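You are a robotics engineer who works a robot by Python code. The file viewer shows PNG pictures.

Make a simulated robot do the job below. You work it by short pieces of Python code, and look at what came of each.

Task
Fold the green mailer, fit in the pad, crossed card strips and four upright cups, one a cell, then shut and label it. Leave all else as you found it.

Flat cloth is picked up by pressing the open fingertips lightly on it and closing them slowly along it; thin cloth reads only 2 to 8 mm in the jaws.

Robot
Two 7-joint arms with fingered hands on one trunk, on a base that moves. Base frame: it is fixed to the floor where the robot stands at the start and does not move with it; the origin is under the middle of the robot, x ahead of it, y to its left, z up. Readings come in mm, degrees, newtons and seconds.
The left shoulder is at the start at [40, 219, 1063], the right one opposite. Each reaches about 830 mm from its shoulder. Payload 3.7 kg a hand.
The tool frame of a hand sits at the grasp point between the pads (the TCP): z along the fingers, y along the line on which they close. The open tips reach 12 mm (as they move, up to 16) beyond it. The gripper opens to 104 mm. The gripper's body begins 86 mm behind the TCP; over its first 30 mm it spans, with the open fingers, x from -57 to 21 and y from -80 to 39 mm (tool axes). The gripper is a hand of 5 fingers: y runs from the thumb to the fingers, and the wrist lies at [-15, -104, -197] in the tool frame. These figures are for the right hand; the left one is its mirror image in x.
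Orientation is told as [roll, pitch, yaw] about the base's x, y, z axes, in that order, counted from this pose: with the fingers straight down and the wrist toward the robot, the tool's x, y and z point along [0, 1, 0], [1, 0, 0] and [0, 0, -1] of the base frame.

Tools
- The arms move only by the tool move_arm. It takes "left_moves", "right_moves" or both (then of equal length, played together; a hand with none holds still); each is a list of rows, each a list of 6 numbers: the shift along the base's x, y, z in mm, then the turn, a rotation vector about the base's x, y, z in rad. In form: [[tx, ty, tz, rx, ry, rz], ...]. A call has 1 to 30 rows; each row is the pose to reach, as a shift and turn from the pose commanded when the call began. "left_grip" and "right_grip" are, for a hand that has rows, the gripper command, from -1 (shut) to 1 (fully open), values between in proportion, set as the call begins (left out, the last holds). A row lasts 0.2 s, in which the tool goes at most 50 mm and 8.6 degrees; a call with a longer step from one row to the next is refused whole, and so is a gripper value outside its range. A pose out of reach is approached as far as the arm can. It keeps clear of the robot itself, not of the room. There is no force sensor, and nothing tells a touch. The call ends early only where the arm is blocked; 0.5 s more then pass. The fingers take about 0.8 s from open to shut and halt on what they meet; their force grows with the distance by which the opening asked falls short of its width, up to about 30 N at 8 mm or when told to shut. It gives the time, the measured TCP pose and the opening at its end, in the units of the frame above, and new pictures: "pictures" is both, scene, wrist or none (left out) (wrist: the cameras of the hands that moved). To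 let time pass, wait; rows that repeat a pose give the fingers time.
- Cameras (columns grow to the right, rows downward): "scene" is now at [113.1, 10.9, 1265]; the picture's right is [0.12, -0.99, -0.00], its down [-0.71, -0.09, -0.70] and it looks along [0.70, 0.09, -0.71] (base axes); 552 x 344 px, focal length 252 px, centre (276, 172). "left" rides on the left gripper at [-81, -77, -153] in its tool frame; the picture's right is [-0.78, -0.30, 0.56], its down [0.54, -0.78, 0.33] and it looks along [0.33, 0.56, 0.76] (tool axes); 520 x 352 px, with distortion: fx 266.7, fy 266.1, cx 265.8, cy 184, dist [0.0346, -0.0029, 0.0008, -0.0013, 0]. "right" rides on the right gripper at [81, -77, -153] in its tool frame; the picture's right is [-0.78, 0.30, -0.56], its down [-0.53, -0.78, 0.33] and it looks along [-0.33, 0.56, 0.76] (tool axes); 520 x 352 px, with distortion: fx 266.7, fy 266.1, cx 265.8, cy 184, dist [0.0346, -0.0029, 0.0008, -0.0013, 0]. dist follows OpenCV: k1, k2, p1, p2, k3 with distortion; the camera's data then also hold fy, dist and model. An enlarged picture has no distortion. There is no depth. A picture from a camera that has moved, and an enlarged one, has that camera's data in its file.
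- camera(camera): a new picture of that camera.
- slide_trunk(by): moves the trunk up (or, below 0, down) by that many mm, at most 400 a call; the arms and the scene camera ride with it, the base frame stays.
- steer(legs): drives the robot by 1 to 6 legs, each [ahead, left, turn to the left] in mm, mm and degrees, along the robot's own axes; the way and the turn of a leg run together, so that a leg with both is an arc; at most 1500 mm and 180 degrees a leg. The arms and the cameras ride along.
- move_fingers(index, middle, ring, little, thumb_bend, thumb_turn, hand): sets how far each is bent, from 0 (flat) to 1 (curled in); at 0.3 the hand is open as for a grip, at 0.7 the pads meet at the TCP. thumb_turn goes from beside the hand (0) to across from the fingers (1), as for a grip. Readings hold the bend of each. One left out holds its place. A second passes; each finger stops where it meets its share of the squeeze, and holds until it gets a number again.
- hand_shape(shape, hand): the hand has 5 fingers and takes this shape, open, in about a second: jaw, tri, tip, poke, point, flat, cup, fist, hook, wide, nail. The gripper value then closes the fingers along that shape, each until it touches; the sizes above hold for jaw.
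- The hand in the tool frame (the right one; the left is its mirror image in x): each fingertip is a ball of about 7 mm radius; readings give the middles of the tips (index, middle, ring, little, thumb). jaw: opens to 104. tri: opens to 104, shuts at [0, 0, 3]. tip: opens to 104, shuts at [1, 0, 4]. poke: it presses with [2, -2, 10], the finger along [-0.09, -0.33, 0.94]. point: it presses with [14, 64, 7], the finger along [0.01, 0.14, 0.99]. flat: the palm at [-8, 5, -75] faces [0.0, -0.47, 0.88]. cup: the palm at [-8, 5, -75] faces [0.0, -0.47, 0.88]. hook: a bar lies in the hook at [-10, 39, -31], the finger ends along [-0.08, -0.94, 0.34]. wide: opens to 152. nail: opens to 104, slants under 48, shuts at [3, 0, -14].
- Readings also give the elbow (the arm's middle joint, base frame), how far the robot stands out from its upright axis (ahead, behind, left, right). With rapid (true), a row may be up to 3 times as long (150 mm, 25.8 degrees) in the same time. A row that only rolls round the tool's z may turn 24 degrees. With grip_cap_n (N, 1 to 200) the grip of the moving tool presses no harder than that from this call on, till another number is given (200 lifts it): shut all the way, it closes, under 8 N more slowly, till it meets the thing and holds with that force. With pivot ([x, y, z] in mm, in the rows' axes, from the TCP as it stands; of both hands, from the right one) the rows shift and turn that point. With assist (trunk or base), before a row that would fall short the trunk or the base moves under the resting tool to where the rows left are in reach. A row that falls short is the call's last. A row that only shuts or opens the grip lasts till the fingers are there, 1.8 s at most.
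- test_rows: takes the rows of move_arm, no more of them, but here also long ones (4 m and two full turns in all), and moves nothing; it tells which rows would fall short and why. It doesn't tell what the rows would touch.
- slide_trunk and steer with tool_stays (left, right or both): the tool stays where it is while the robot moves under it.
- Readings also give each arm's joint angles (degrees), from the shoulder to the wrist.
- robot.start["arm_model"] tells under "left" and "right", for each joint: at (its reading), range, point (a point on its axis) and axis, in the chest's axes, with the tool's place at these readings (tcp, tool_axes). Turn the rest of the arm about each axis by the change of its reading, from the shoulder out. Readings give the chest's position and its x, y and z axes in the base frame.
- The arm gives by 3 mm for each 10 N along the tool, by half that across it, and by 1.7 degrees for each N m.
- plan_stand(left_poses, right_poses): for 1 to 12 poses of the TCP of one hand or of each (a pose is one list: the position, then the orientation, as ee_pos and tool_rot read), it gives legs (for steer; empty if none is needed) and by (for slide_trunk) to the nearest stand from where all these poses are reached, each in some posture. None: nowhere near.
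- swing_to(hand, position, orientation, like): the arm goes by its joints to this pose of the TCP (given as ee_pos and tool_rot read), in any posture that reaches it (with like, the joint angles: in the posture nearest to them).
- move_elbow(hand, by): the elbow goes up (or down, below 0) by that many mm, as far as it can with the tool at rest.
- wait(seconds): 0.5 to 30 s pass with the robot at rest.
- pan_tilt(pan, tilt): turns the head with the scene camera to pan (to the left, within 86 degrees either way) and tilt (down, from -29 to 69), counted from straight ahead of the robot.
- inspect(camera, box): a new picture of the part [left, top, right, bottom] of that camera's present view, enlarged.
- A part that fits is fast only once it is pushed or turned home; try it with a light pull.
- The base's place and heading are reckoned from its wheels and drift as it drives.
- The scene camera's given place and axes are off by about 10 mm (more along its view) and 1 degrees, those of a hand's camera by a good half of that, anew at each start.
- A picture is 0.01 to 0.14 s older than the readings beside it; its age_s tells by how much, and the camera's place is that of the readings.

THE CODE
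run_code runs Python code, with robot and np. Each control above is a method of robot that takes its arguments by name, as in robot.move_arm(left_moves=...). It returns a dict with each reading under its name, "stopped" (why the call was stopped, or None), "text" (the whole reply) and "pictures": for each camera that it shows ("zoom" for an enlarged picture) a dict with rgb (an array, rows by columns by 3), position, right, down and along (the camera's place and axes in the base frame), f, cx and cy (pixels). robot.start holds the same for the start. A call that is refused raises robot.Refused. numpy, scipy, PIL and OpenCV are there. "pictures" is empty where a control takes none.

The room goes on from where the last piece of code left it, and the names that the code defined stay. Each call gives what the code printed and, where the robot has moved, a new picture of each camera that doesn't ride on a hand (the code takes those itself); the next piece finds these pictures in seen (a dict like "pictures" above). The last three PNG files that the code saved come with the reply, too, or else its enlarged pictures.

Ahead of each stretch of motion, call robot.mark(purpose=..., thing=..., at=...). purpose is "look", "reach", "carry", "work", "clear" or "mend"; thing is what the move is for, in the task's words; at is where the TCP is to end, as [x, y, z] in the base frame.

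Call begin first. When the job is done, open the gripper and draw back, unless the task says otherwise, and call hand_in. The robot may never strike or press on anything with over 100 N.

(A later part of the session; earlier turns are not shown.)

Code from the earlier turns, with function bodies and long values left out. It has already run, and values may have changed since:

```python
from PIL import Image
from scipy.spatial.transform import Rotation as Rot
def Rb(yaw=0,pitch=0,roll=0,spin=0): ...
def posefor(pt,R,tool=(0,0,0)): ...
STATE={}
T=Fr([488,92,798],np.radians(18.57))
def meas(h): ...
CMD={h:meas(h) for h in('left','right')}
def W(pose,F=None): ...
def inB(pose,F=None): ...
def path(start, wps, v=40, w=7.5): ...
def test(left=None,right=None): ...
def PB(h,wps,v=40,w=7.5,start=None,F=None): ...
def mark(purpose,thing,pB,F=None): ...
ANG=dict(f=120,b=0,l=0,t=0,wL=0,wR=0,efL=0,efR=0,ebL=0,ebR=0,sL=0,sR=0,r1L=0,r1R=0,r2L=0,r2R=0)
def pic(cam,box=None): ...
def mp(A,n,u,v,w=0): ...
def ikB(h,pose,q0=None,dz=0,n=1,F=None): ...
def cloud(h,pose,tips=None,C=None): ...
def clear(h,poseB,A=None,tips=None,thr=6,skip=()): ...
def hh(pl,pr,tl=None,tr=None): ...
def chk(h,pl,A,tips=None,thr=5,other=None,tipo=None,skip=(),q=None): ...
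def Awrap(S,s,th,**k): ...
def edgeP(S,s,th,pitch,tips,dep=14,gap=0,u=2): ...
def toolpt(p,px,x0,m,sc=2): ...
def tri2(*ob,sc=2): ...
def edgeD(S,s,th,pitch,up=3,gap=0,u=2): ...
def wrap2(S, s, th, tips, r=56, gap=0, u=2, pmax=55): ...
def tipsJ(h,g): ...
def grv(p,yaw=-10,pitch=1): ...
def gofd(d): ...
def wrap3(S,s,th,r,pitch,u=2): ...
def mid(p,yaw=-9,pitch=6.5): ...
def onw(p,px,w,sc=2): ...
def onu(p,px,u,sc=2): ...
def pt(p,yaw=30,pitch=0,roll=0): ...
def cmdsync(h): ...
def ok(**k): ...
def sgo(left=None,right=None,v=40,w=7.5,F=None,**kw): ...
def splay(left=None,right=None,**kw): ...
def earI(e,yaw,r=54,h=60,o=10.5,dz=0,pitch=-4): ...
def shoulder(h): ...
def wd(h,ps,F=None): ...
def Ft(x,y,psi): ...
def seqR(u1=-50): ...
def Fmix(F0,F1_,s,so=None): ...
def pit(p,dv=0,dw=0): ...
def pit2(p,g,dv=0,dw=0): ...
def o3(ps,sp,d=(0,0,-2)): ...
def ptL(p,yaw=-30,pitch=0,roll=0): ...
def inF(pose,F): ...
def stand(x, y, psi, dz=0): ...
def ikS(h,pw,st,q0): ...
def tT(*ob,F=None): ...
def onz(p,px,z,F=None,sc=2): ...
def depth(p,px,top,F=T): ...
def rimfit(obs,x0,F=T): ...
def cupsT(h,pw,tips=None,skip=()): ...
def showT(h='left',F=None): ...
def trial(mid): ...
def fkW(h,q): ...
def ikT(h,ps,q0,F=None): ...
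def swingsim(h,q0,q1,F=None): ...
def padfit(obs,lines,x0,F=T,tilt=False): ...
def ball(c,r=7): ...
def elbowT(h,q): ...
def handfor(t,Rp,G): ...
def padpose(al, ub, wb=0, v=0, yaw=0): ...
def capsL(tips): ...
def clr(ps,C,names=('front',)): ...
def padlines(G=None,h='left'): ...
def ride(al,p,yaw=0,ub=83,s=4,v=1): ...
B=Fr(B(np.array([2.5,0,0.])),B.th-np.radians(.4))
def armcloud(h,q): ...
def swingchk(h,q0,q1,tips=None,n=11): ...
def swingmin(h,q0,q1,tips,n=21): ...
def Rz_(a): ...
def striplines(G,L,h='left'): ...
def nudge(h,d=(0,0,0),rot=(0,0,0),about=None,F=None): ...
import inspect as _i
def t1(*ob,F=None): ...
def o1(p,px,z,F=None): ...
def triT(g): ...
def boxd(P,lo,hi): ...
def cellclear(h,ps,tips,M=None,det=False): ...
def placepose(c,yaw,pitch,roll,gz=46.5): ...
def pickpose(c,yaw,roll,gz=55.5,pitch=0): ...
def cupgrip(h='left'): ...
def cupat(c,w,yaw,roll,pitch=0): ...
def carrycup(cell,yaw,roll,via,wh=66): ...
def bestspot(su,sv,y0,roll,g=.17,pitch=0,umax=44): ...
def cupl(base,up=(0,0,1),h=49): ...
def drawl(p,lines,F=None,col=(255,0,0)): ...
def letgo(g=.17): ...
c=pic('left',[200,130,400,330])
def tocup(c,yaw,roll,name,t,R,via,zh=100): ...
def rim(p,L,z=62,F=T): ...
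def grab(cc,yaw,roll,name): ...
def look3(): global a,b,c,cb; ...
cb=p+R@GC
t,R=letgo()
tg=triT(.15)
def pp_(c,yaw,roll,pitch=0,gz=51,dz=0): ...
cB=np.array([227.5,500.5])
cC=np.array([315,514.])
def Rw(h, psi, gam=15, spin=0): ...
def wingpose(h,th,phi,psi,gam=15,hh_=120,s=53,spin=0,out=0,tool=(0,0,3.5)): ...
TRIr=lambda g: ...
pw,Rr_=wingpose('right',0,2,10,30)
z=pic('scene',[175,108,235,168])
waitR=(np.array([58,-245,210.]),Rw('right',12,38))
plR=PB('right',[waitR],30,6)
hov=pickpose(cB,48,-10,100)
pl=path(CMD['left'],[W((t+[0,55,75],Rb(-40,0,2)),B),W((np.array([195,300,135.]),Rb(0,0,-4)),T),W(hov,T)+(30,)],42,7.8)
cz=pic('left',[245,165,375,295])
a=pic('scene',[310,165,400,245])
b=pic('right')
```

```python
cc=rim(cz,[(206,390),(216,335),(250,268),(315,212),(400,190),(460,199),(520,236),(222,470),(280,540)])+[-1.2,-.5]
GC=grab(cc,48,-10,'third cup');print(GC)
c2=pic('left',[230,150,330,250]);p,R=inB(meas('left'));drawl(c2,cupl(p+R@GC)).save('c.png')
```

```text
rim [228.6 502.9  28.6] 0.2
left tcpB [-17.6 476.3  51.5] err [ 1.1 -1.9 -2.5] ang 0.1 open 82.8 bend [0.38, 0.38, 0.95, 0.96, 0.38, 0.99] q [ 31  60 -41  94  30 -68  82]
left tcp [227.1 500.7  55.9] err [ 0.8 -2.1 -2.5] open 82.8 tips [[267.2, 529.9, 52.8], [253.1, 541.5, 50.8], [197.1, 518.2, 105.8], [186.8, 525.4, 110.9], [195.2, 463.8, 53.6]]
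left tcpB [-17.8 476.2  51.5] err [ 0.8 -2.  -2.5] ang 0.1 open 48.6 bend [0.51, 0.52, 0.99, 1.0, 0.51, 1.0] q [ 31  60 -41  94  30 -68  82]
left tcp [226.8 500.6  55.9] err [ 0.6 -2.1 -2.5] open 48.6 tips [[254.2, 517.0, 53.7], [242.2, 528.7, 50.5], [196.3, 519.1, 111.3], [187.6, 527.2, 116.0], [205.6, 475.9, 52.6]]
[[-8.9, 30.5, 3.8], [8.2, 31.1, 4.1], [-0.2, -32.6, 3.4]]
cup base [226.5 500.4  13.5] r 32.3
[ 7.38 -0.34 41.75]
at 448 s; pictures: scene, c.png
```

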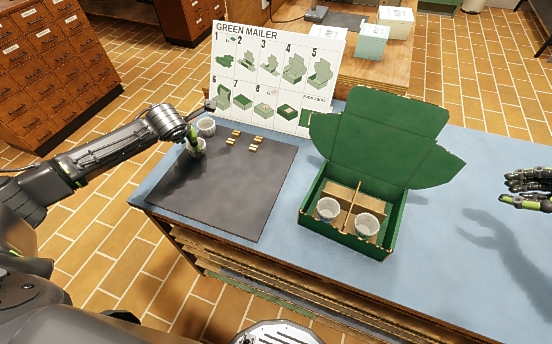

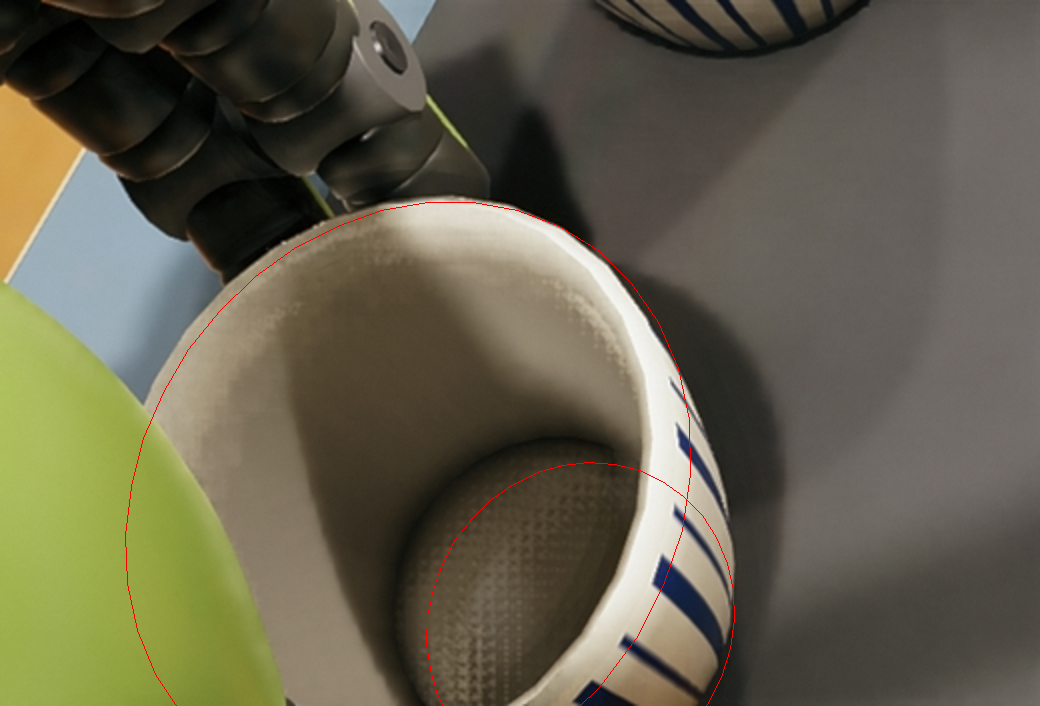

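```python
triT0=triT
def triT(g):
    t=triT0(g);t[[0,1,4],2]=np.array([4.2,4.2,3.0]);return t
for sv in(-1,1): bestspot(1,sv,49,-10,g=.13,umax=46)
for n,px in(('longL',(267,215)),('longR',(830,432)),('shortN',(467,520)),('shortF',(600,141)),('cross',(534,326))): print(n,onz(a,px,56,B).round(1))
bz=pic('right',[20,250,240,352])
drawl(bz,[[(-68,0,56),(71.5,2.7,56)],[(-.2,83.4,56),(3.7,-81.7,56)],[(70.5,85.3,7.7),(74,-79.4,7.7)],[(86,98,80.5),(86,-98,80.5),(-85,-98,80.5)]]).save('b.png')
```

```text
[ 40.7 -51.1] 49.3 {'back': (3.8, 'f0'), 'lid': (2.2, 'f0'), 'ebR': (8.3, 'th'), 'sideR': (10.6, 'th'), 'rollR': (8.1, 'th'), 'inR': (2.1, 'th'), 'long': (2.0, 'th'), 'short': (2.2, 'f1')}
[41.1 41.5] 48.2 {'back': (2.8, 'f0'), 'lid': (1.2, 'f0'), 'wingL': (11.7, 'f1'), 'ebL': (8.8, 'f1'), 'sideL': (8.2, 'f3'), 'rollL': (1.9, 'f3'), 'inL': (1.1, 'f1'), 'long': (1.2, 'th'), 'short': (1.2, 'th')}
longL [-0.2 83.1 56. ]
longR [  3.4 -81.4  56. ]
shortN [-67.8  -0.5  56. ]
shortF [71.1  2.7 56. ]
cross [-1.   1.3 56. ]
at 448 s; pictures: b.png
```

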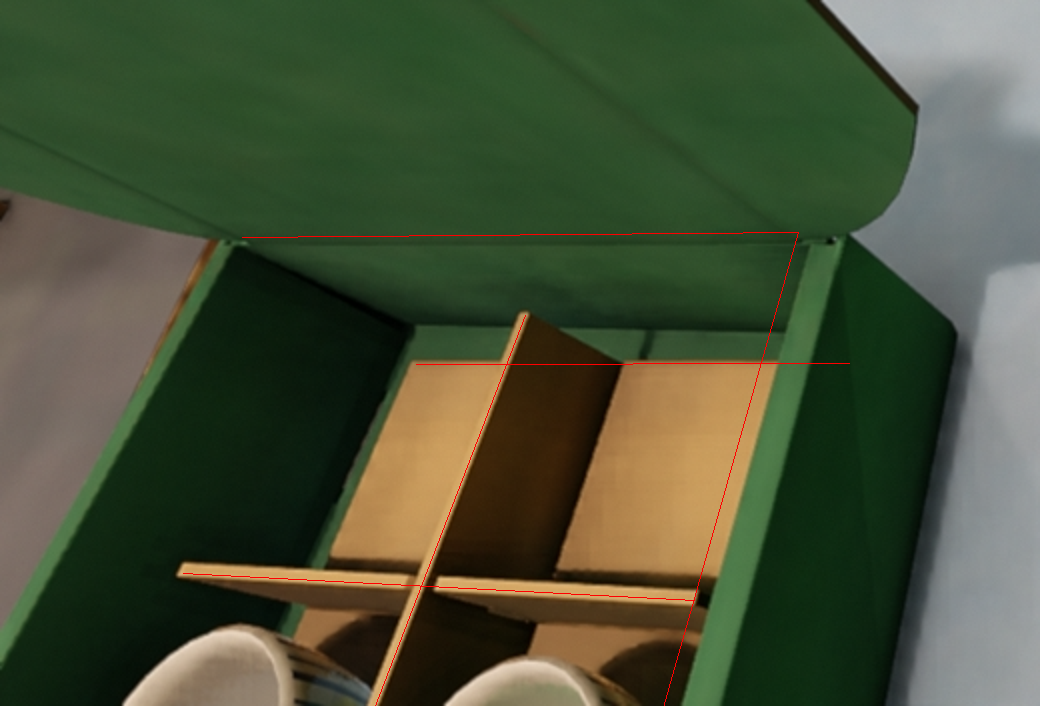

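```python
cell=(42,-50.5);yw=49;ro=-10
def carryfar(cell,yw,ro,via,wh=30):
    p,R=inF(CMD['left'],T)
    e=cupat((cell[0]-2,cell[1]),wh,yw,ro);e1=cupat((cell[0]-16,cell[1]+14),100,yw-3,ro-3);e2=cupat((cell[0]-7,cell[1]+2),65,yw,ro-1)
    return path(CMD['left'],[W((p+[0,0,10],R),T)+(8,),W((p+[-2,-6,60],R),T)+(28,)]+[W(v,F) for v,F in via]+[W(e1,B),W(e2,B)+(25,),W(e,B)+(16,)],40,7.5)
pl=carryfar(cell,yw,ro,[((np.array([205,340,145.]),Rb(40,0,-11)),T),(cupat((5,150),104,42,-13),B)])
print([ (inB(x)[0]+inB(x)[1]@GC).round().tolist() for x in pl])
q=chk('left',pl,ANG,np.array(STATE['left_fingertips']),8,other=[CMD['right']]);print(test(left=pl)[:300])
```

```text
[[-19.0, 478.0, 18.0], [-19.0, 477.0, 40.0], [-20.0, 472.0, 70.0], [-20.0, 455.0, 81.0], [-20.0, 417.0, 89.0], [-19.0, 368.0, 94.0], [-17.0, 321.0, 98.0], [-14.0, 282.0, 100.0], [-8.0, 243.0, 102.0], [-3.0, 204.0, 103.0], [3.0, 164.0, 104.0], [8.0, 123.0, 104.0], [11.0, 77.0, 104.0], [15.0, 30.0, 103.0], [19.0, -9.0, 102.0], [25.0, -34.0, 100.0], [32.0, -45.0, 84.0], [36.0, -49.0, 60.0], [39.0, -50.0, 43.0], [40.0, -51.0, 30.0]]
17 [ 36. -48. 103.] 0 ['lid-f0 7']  214
18 [ 39. -50.  86.] 0 ['lid-f0 4']  211
19 [ 40. -50.  72.] 0 ['lid-f0 3', 'lid-t0 7', 'inR-th 8']  208
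left 20 end q [  55.   -9.  -73.   73.   11. -104.  110.]
every row is in reach
left fingertips at the last pose, as now bent (base frame): [[720.0, 153.0, 872.0], [706.0, 162.0, 869.0], [662.0, 143.0, 931.0], [652.0, 149.0, 935.0], [680.0, 103.0, 872.0]]
at 448 s; pictures: scene
```

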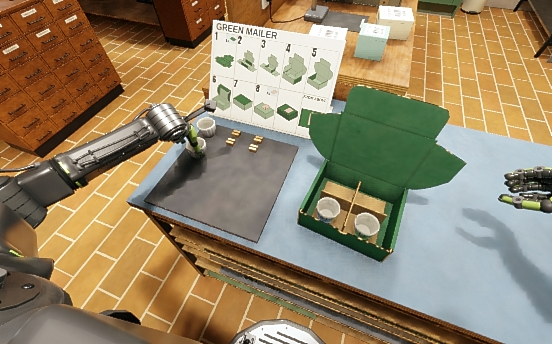

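```python
mark('carry','third cup into the far right cell',cupat(cell,7.7,yw,ro)[0])
splay(left=pl)
def look3():
    global a,b,c,cb
    print(np.array(STATE['left_fingertips'])[[0,1,4]].tolist())
    p,R=inB(meas('left'));cb=p+R@GC;print('cup base',cb.round(1))
    a=pic('scene',[310,150,420,245]); b=pic('right',[20,200,240,352]); c=pic('left',[170,90,420,330])
    drawl(b,cupl(cb)).save('b.png');drawl(c,cupl(cb)).save('c.png');drawl(a,cupl(cb)).save('a.png')
look3()
```

```text
left tcpB [ 41.4 -49.8  72.7] err [1.2 0.4 0.3] ang 0.3 open 48.3 bend [0.52, 0.52, 1.0, 1.0, 0.52, 1.0] q [ 66  -7 -88  73  29 -99 122]
[[-8.9, 30.5, 3.8], [9.1, 31.5, 4.5], [1.1, -32.6, 3.2]]
cup base [ 41.3 -50.2  30.3]
at 454 s; pictures: scene, b.png, c.png, a.png
```

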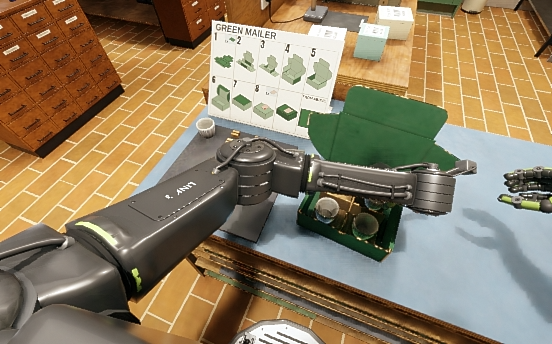

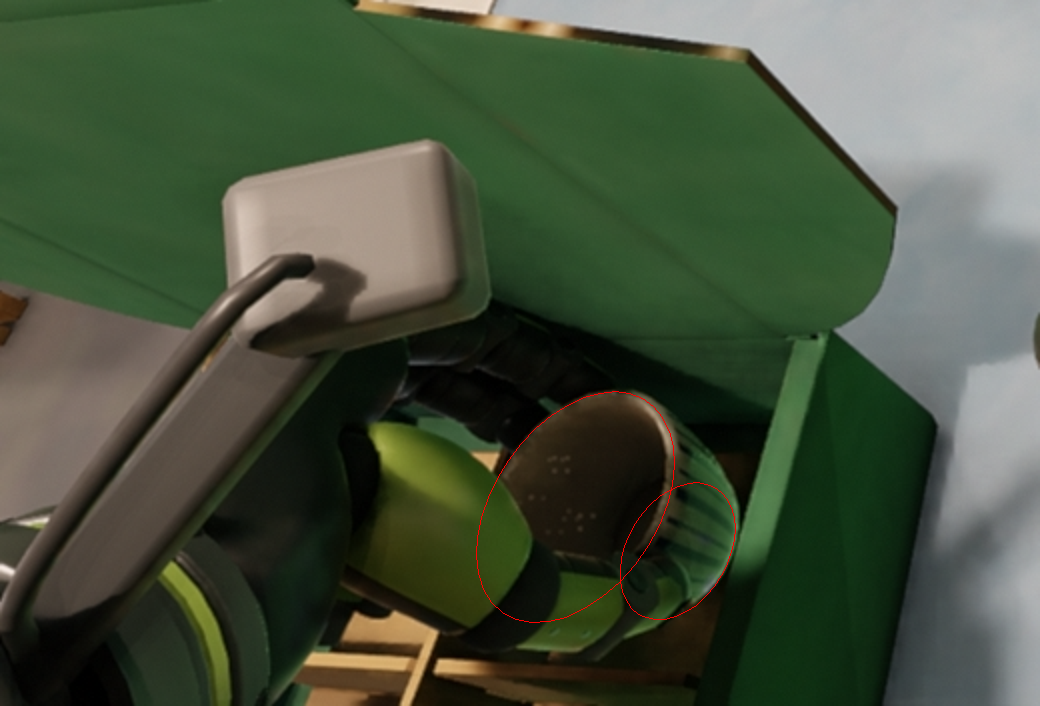

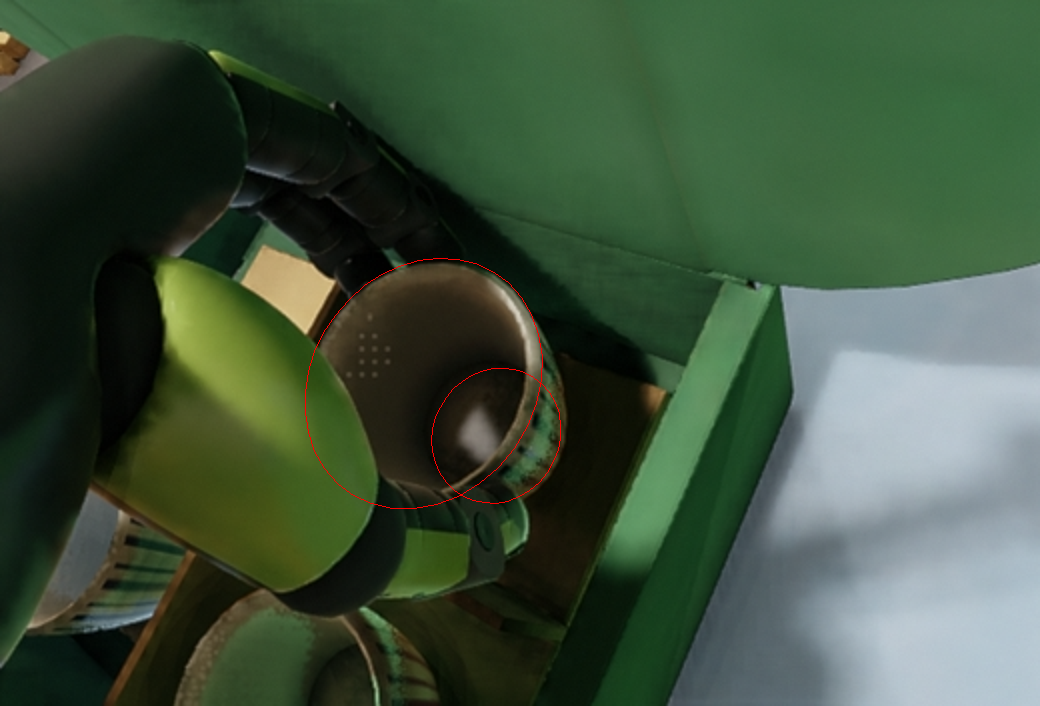

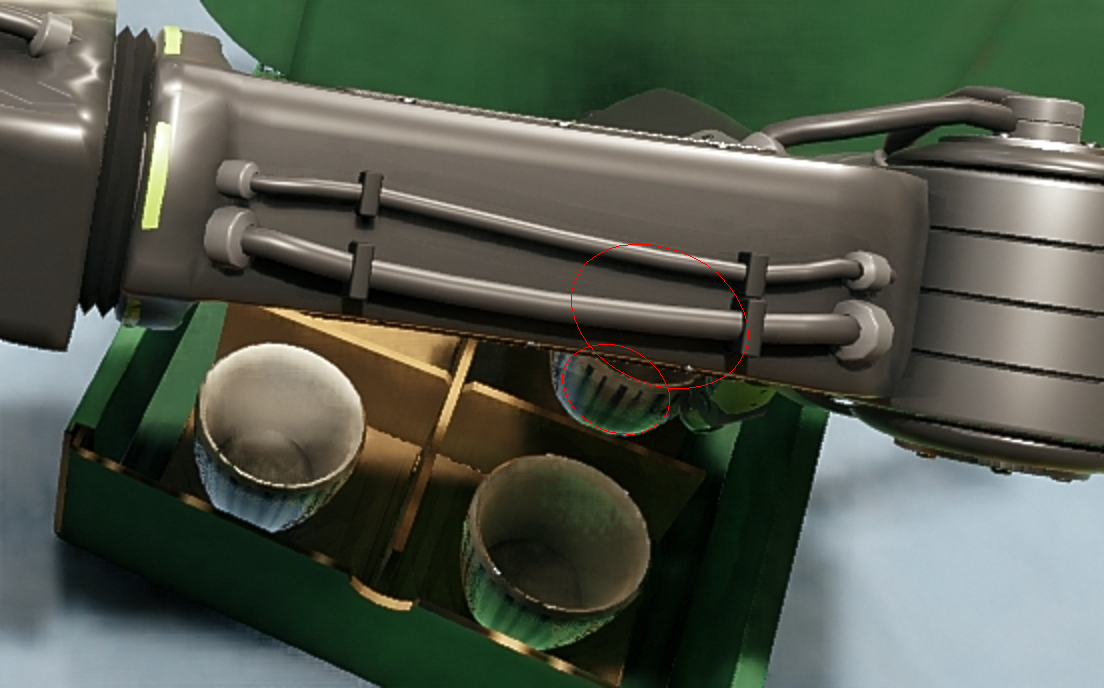

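```python
cell=(40.3,-50.5)
sgo(left=[cupat(cell,14,yw,ro)+(12,),cupat(cell,7.5,yw,ro)+(4,)])
p,R=inB(meas('left'));cb=p+R@GC;print(cb)
assert cb[2]<10.8
t,R=letgo(.14)
look3()
```

```text
left tcpB [ 41.9 -49.7  50.6] err [1.4 0.5 0.7] ang 0.3 open 48.3 bend [0.52, 0.52, 1.0, 1.0, 0.52, 1.0] q [ 65  -7 -90  71  29 -96 123]
[ 41.81 -50.15   8.22]
left tcpB [ 39.8 -50.1  49.9] err [-0.5  0.4 -0.4] ang 0.2 open 59.2 bend [0.47, 0.48, 0.97, 0.97, 0.47, 1.0] q [ 65  -7 -90  72  29 -97 124]
[[-9.0, 36.0, 4.1], [8.5, 36.1, 4.6], [0.3, -37.4, 2.8]]
[[-9.0, 36.0, 4.1], [8.5, 36.1, 4.6], [0.3, -37.4, 2.8]]
cup base [ 39.7 -50.4   7.5]
at 456 s; pictures: scene, b.png, c.png, a.png
```

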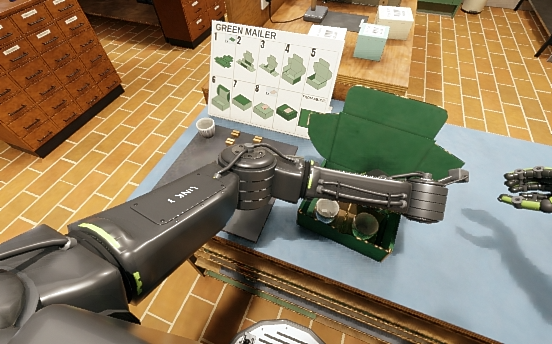

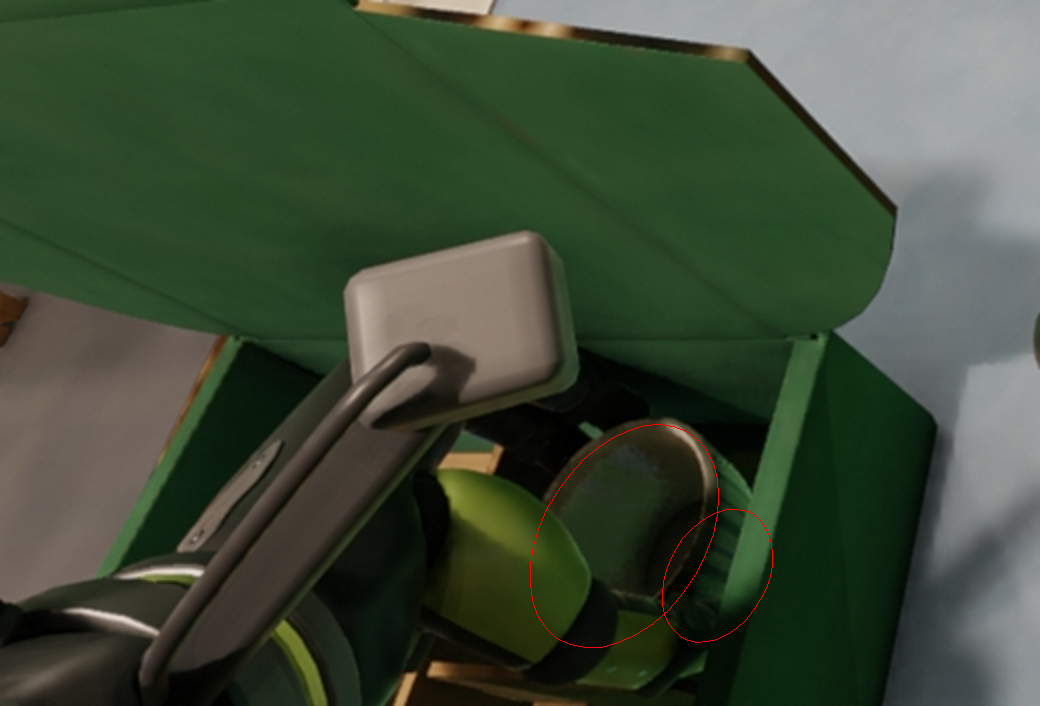

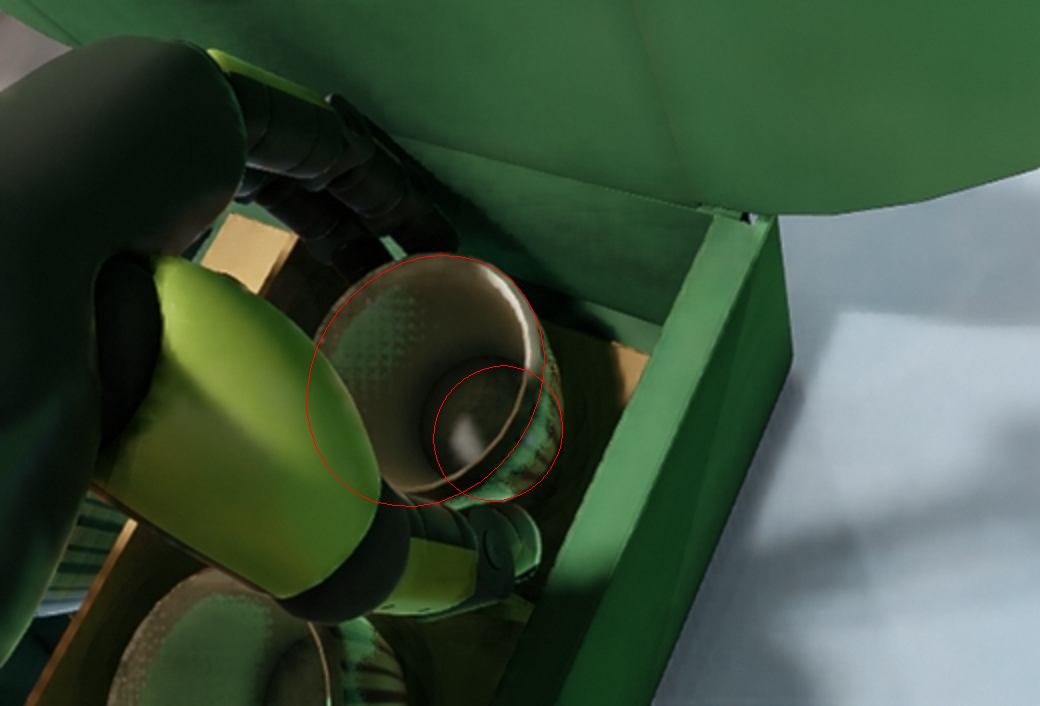

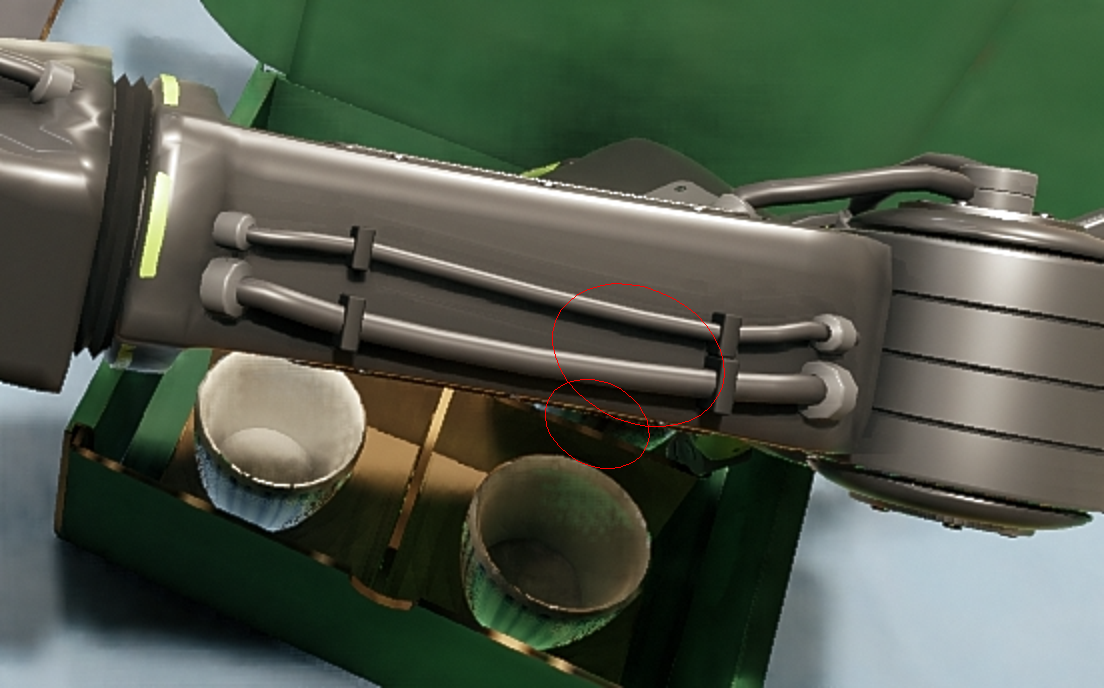

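```python
ro=-8
hov=pickpose(cC,44,ro,100)
pl0=PB('left',[(t+[0,0,8],R,8),(t+[0,0,24],R,20),(t+[-8,4,56],R,30)])
pl=path(pl0[-1],[W((t+[-25,60,78],Rb(44,0,-12)),B),W((t+[-25,220,82],Rb(42,0,-11)),B),W((np.array([280,400,128.]),Rb(40,0,-9)),T),W(hov,T)+(30,)],44,7.8)
q=chk('left',pl0,ANG,None,2);chk('left',pl,ANG,triT(.6),8,q=q)
P,Rr,N=cloud('left',pickpose(cC,44,ro,52),triT(.6));print('max x',(P[:,0]+Rr).max())
splay(left=pl0)
mark('reach','fourth cup',hov[0],T)
splay(left=pl,lg=.58);showT()
cz=pic('left',[245,165,375,295])
Image.fromarray(cz['rgb']).resize((1040,704),Image.BICUBIC).save('c.png')
a=pic('scene',[310,165,400,245]);Image.fromarray(a['rgb']).resize((1104,688),Image.BICUBIC).save('a.png')
```

```text
0 [ 40. -51.  58.] 0 ['lid-f0 2']  205
1 [ 40. -50.  78.] 0 ['lid-f0 1']  209
left 3 end q [  69.   -5.  -86.   79.   32. -104.  122.]
left 15 end q [ 70.  56. -80.  73.  48. -58.  75.]
max x 362.6980756321844
left tcpB [ 32.5 -46.  107.5] err [0.2 0.5 1.2] ang 0.2 open 59.7 bend [0.47, 0.48, 0.95, 0.96, 0.47, 1.0] q [  70   -5  -88   79   34 -103  124]
left tcpB [ 71.3 501.  102.1] err [ 4.6 -1.1  0.6] ang 0.2 open 82.1 bend [0.39, 0.38, 0.95, 0.96, 0.39, 0.99] q [ 71  56 -82  73  48 -59  76]
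left tcp [318.5 512.6 106.5] err [ 4.5 -1.7  0.6] open 82.1 tips [[359.4, 538.9, 102.9], [347.1, 551.6, 100.6], [290.9, 531.3, 158.3], [282.0, 539.2, 163.6], [284.1, 477.9, 103.2]]
at 461 s; pictures: scene, c.png, a.png
```

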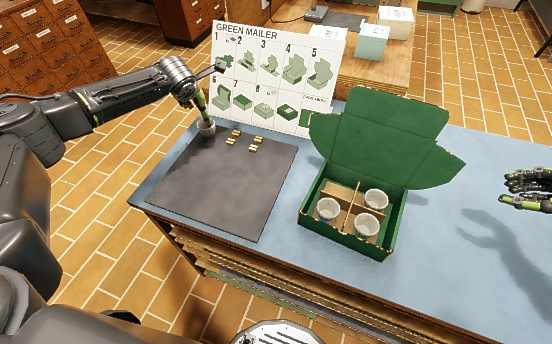

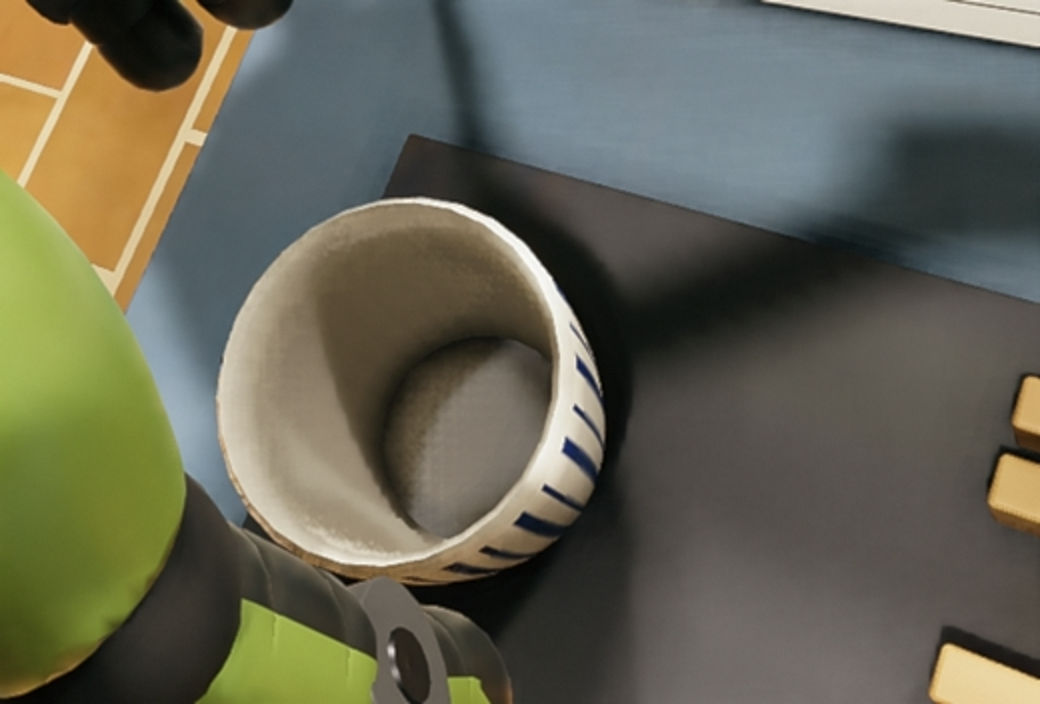

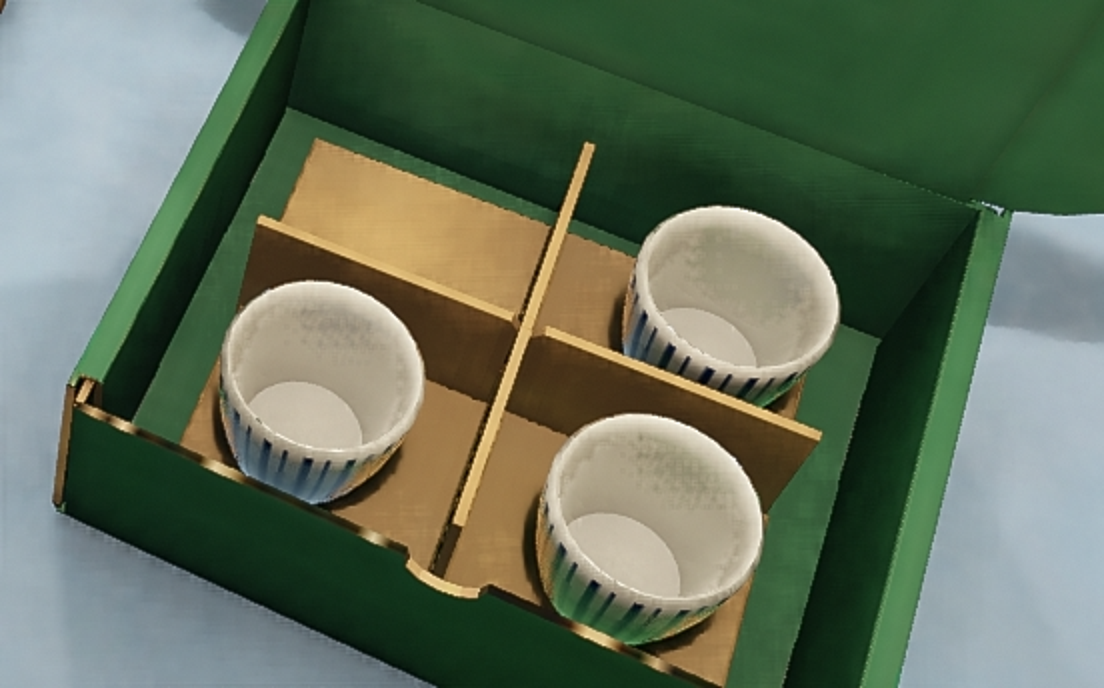

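```python
cc=rim(cz,[(217,400),(226,340),(258,280),(325,220),(400,198),(460,205),(520,240),(232,475),(290,548)])+[-1.6,-1.3]
g=pickpose(cc-[3,-1],44,ro,53);mark('reach','fourth cup',g[0],T)
sgo(left=[g+(20,)],F=T);showT()
p_=inF(meas('left'),T)[0]-pickpose(cc,44,ro,53)[0];print(p_)
assert np.linalg.norm(p_[:2])<3.5 and abs(p_[2])<3.2
splay(left=[CMD['left']],lg=-1,grip_cap_n=10);showT();print(np.array(STATE['left_fingertips'])[[0,1,4]].tolist())
GC=cupgrip();print(GC)
c2=pic('left',[230,150,330,250]);p,R=inB(meas('left'));drawl(c2,cupl(p+R@GC)).save('c.png')
for n,px in(('longL',(259,220)),('longR',(821,437)),('shortN',(459,524)),('shortF',(589,144))): print(n,onz(a,px,56,B).round(1))
```

```text
rim [317.  518.1  28.5] 0.2
left tcpB [ 64.6 504.8  52.5] err [ 1.1 -0.7 -2. ] ang 0.2 open 82.1 bend [0.39, 0.38, 0.95, 0.96, 0.39, 0.99] q [ 68  54 -85  69  47 -53  79]
left tcp [312.5 517.2  56.9] err [ 1.  -0.9 -2. ] open 82.1 tips [[353.3, 543.6, 53.3], [341.1, 556.3, 51.0], [284.9, 535.9, 108.7], [276.0, 543.9, 114.0], [278.1, 482.6, 53.6]]
[-2.01  0.14 -2.04]
left tcpB [ 64.7 503.9  53.3] err [ 1.2 -1.5 -1.2] ang 0.2 open 49.5 bend [0.5, 0.52, 0.98, 0.99, 0.51, 1.0] q [ 68  54 -85  69  46 -53  79]
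left tcp [312.4 516.4  57.7] err [ 0.9 -1.7 -1.2] open 49.5 tips [[342.5, 532.9, 54.6], [328.7, 544.1, 52.1], [284.9, 535.5, 113.4], [275.8, 543.2, 118.1], [289.7, 493.7, 54.7]]
[[-8.5, 33.1, 4.2], [9.3, 31.0, 4.3], [-0.1, -32.1, 3.1]]
cup base [315.6 514.   13.5] r 32.9
[ 2.1   0.68 44.32]
longL [-0.7 85.  56. ]
longR [  3.  -79.9  56. ]
shortN [-67.9   1.1  56. ]
shortF [71.1  5.4 56. ]
at 464 s; pictures: scene, c.png
```

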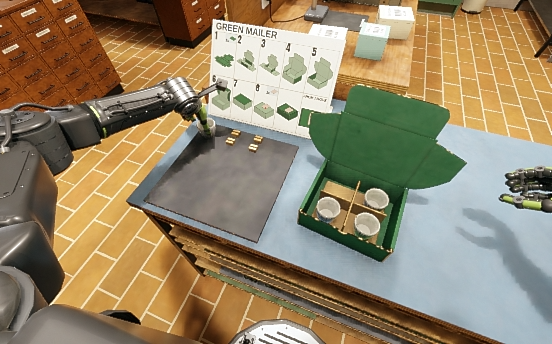

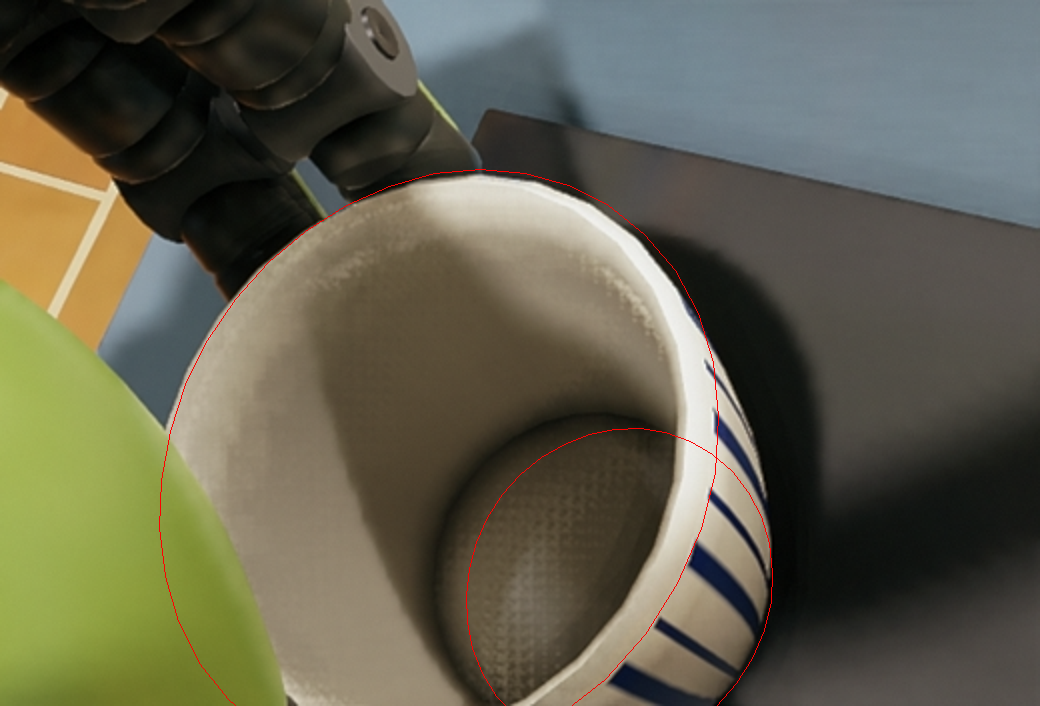

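```python
src=_i.getsource(cellclear).replace("[-70,-2.5,0],[71,1.5,56]","[-70,1.5,0],[71,4.8,56]").replace("[-0.8,-82,0],[2.8,84,56]","[-1,-82,0],[2.2,84,56]");exec(src)
GC[0]+=1
cell,yw=bestspot(1,1,49,ro,g=.12,umax=46)
pl=carryfar(cell,yw,ro,[((np.array([250,360,145.]),Rb(40,0,-10)),T),(cupat((18,165),104,44,-11),B)])
print([ (inB(x)[0]+inB(x)[1]@GC).round().tolist() for x in pl])
q=chk('left',pl,ANG,np.array(STATE['left_fingertips']),8,other=[CMD['right']]);print(test(left=pl)[:30])
```

```text
[41.7 42.1] 47.1 {'back': (3.7, 'f0'), 'lid': (1.8, 'f0'), 'wingL': (11.7, 'f1'), 'ebL': (8.7, 'f1'), 'sideL': (8.8, 'f3'), 'rollL': (2.4, 'f1'), 'inL': (1.4, 'f2'), 'long': (1.4, 't4'), 'short': (1.4, 't4')}
[[66.0, 504.0, 17.0], [66.0, 503.0, 36.0], [65.0, 499.0, 67.0], [62.0, 486.0, 78.0], [54.0, 452.0, 85.0], [44.0, 408.0, 91.0], [34.0, 362.0, 95.0], [26.0, 322.0, 97.0], [22.0, 285.0, 100.0], [20.0, 246.0, 102.0], [19.0, 208.0, 103.0], [18.0, 170.0, 104.0], [18.0, 128.0, 104.0], [21.0, 84.0, 102.0], [25.0, 56.0, 100.0], [32.0, 47.0, 81.0], [36.0, 44.0, 59.0], [39.0, 42.0, 43.0], [40.0, 42.0, 30.0]]
16 [ 33.  46. 103.] 0 ['lid-f0 7']  129
17 [36. 44. 87.] 0 ['lid-f0 5']  124
18 [37. 44. 74.] 0 ['lid-f0 4']  119
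left 19 end q [ 70.   9. -91.  88.  34. -97. 121.]
every row is in reach
left fin
at 464 s; pictures: scene
```

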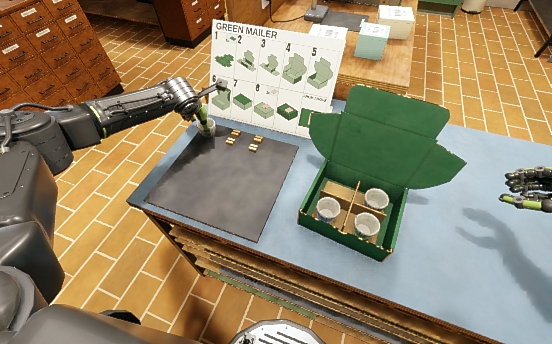

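```python
mark('carry','fourth cup into the far left cell',cupat(cell,7.7,yw,ro)[0])
splay(left=pl)
look3()
```

```text
left tcpB [37.5 42.  74.4] err [ 0.5 -1.7  0.1] ang 0.2 open 49.0 bend [0.5, 0.52, 1.0, 1.0, 0.52, 1.0] q [ 69   9 -90  88  33 -98 120]
[[-9.0, 33.3, 4.5], [9.1, 30.1, 3.7], [-0.9, -33.8, 2.6]]
cup base [40.2 40.4 30.1]
at 469 s; pictures: scene, b.png, c.png, a.png
```

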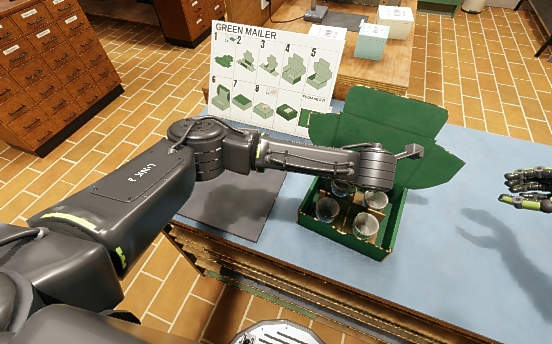

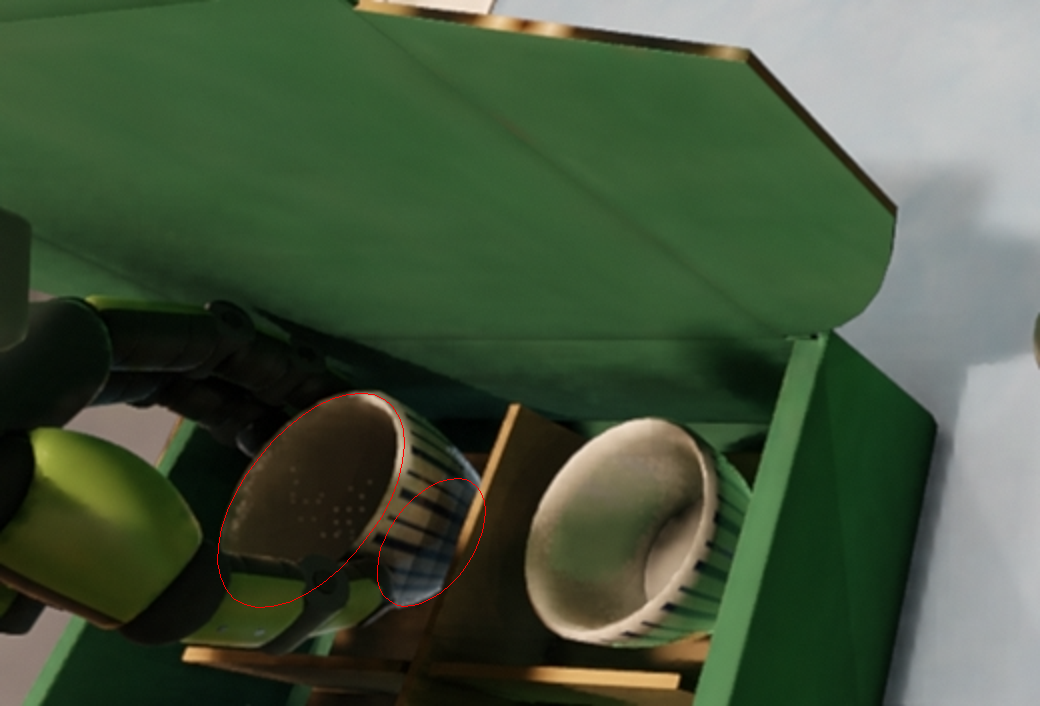

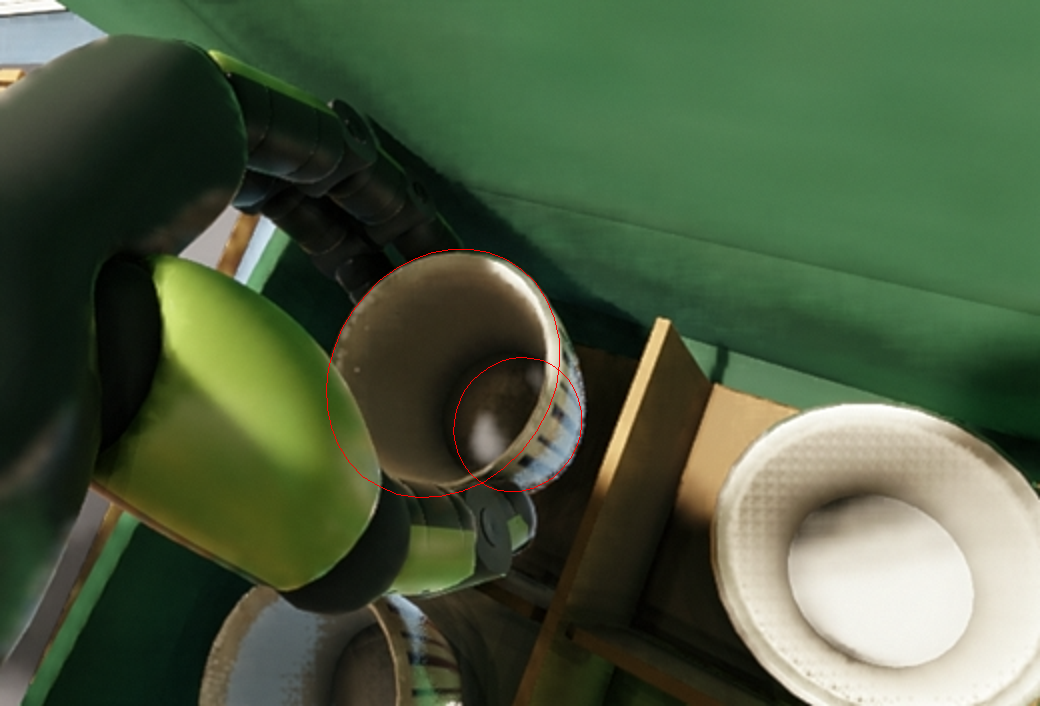

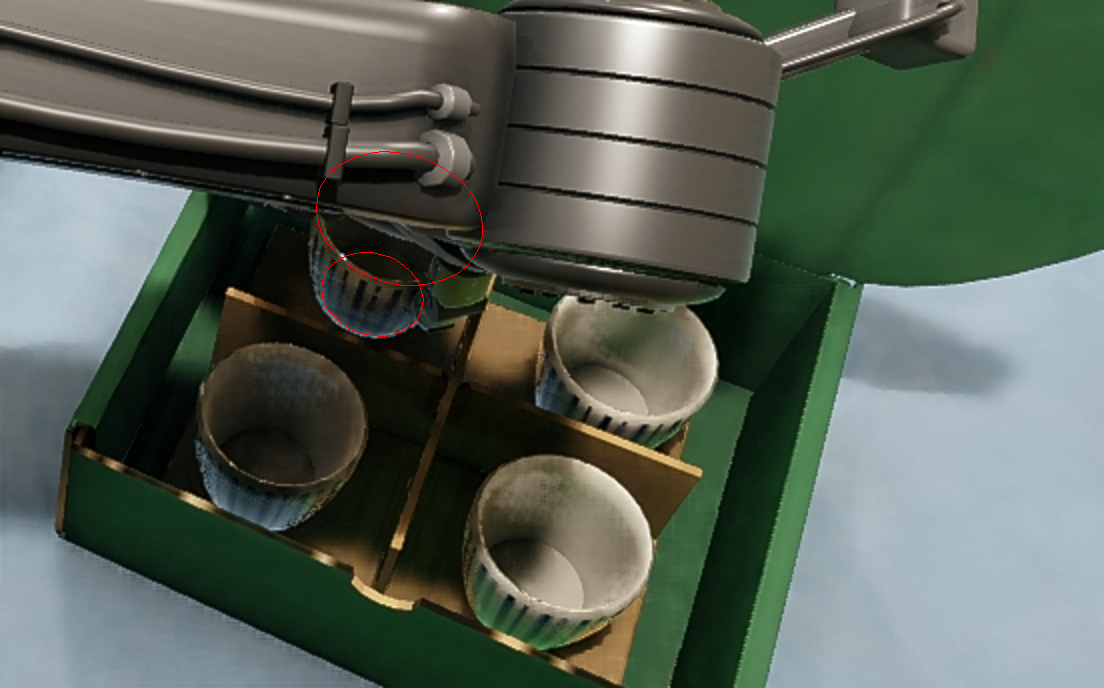

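```python
cell=(41.5,43.6)
sgo(left=[cupat(cell,14,yw,ro)+(12,),cupat(cell,7.5,yw,ro)+(4,)])
p,R=inB(meas('left'));cb=p+R@GC;print(cb)
assert cb[2]<10.8
t,R=letgo(.14)
look3()
```

```text
left tcpB [39.8 44.8 53. ] err [ 1.  -0.4  1.2] ang 0.2 open 49.0 bend [0.5, 0.52, 1.0, 1.0, 0.52, 1.0] q [ 68   9 -92  86  32 -95 121]
[42.6  43.17  8.7 ]
left tcpB [39.6 45.2 51.7] err [ 0.3 -0.5 -1. ] ang 0.2 open 58.2 bend [0.47, 0.49, 1.0, 1.0, 0.48, 0.99] q [ 68   9 -92  86  32 -95 120]
[[-8.9, 36.9, 4.3], [8.6, 34.1, 3.7], [-1.0, -38.6, 3.0]]
[[-8.9, 36.9, 4.3], [8.6, 34.1, 3.7], [-1.0, -38.6, 3.0]]
cup base [42.3 43.6  7.4]
at 471 s; pictures: scene, b.png, c.png, a.png
```

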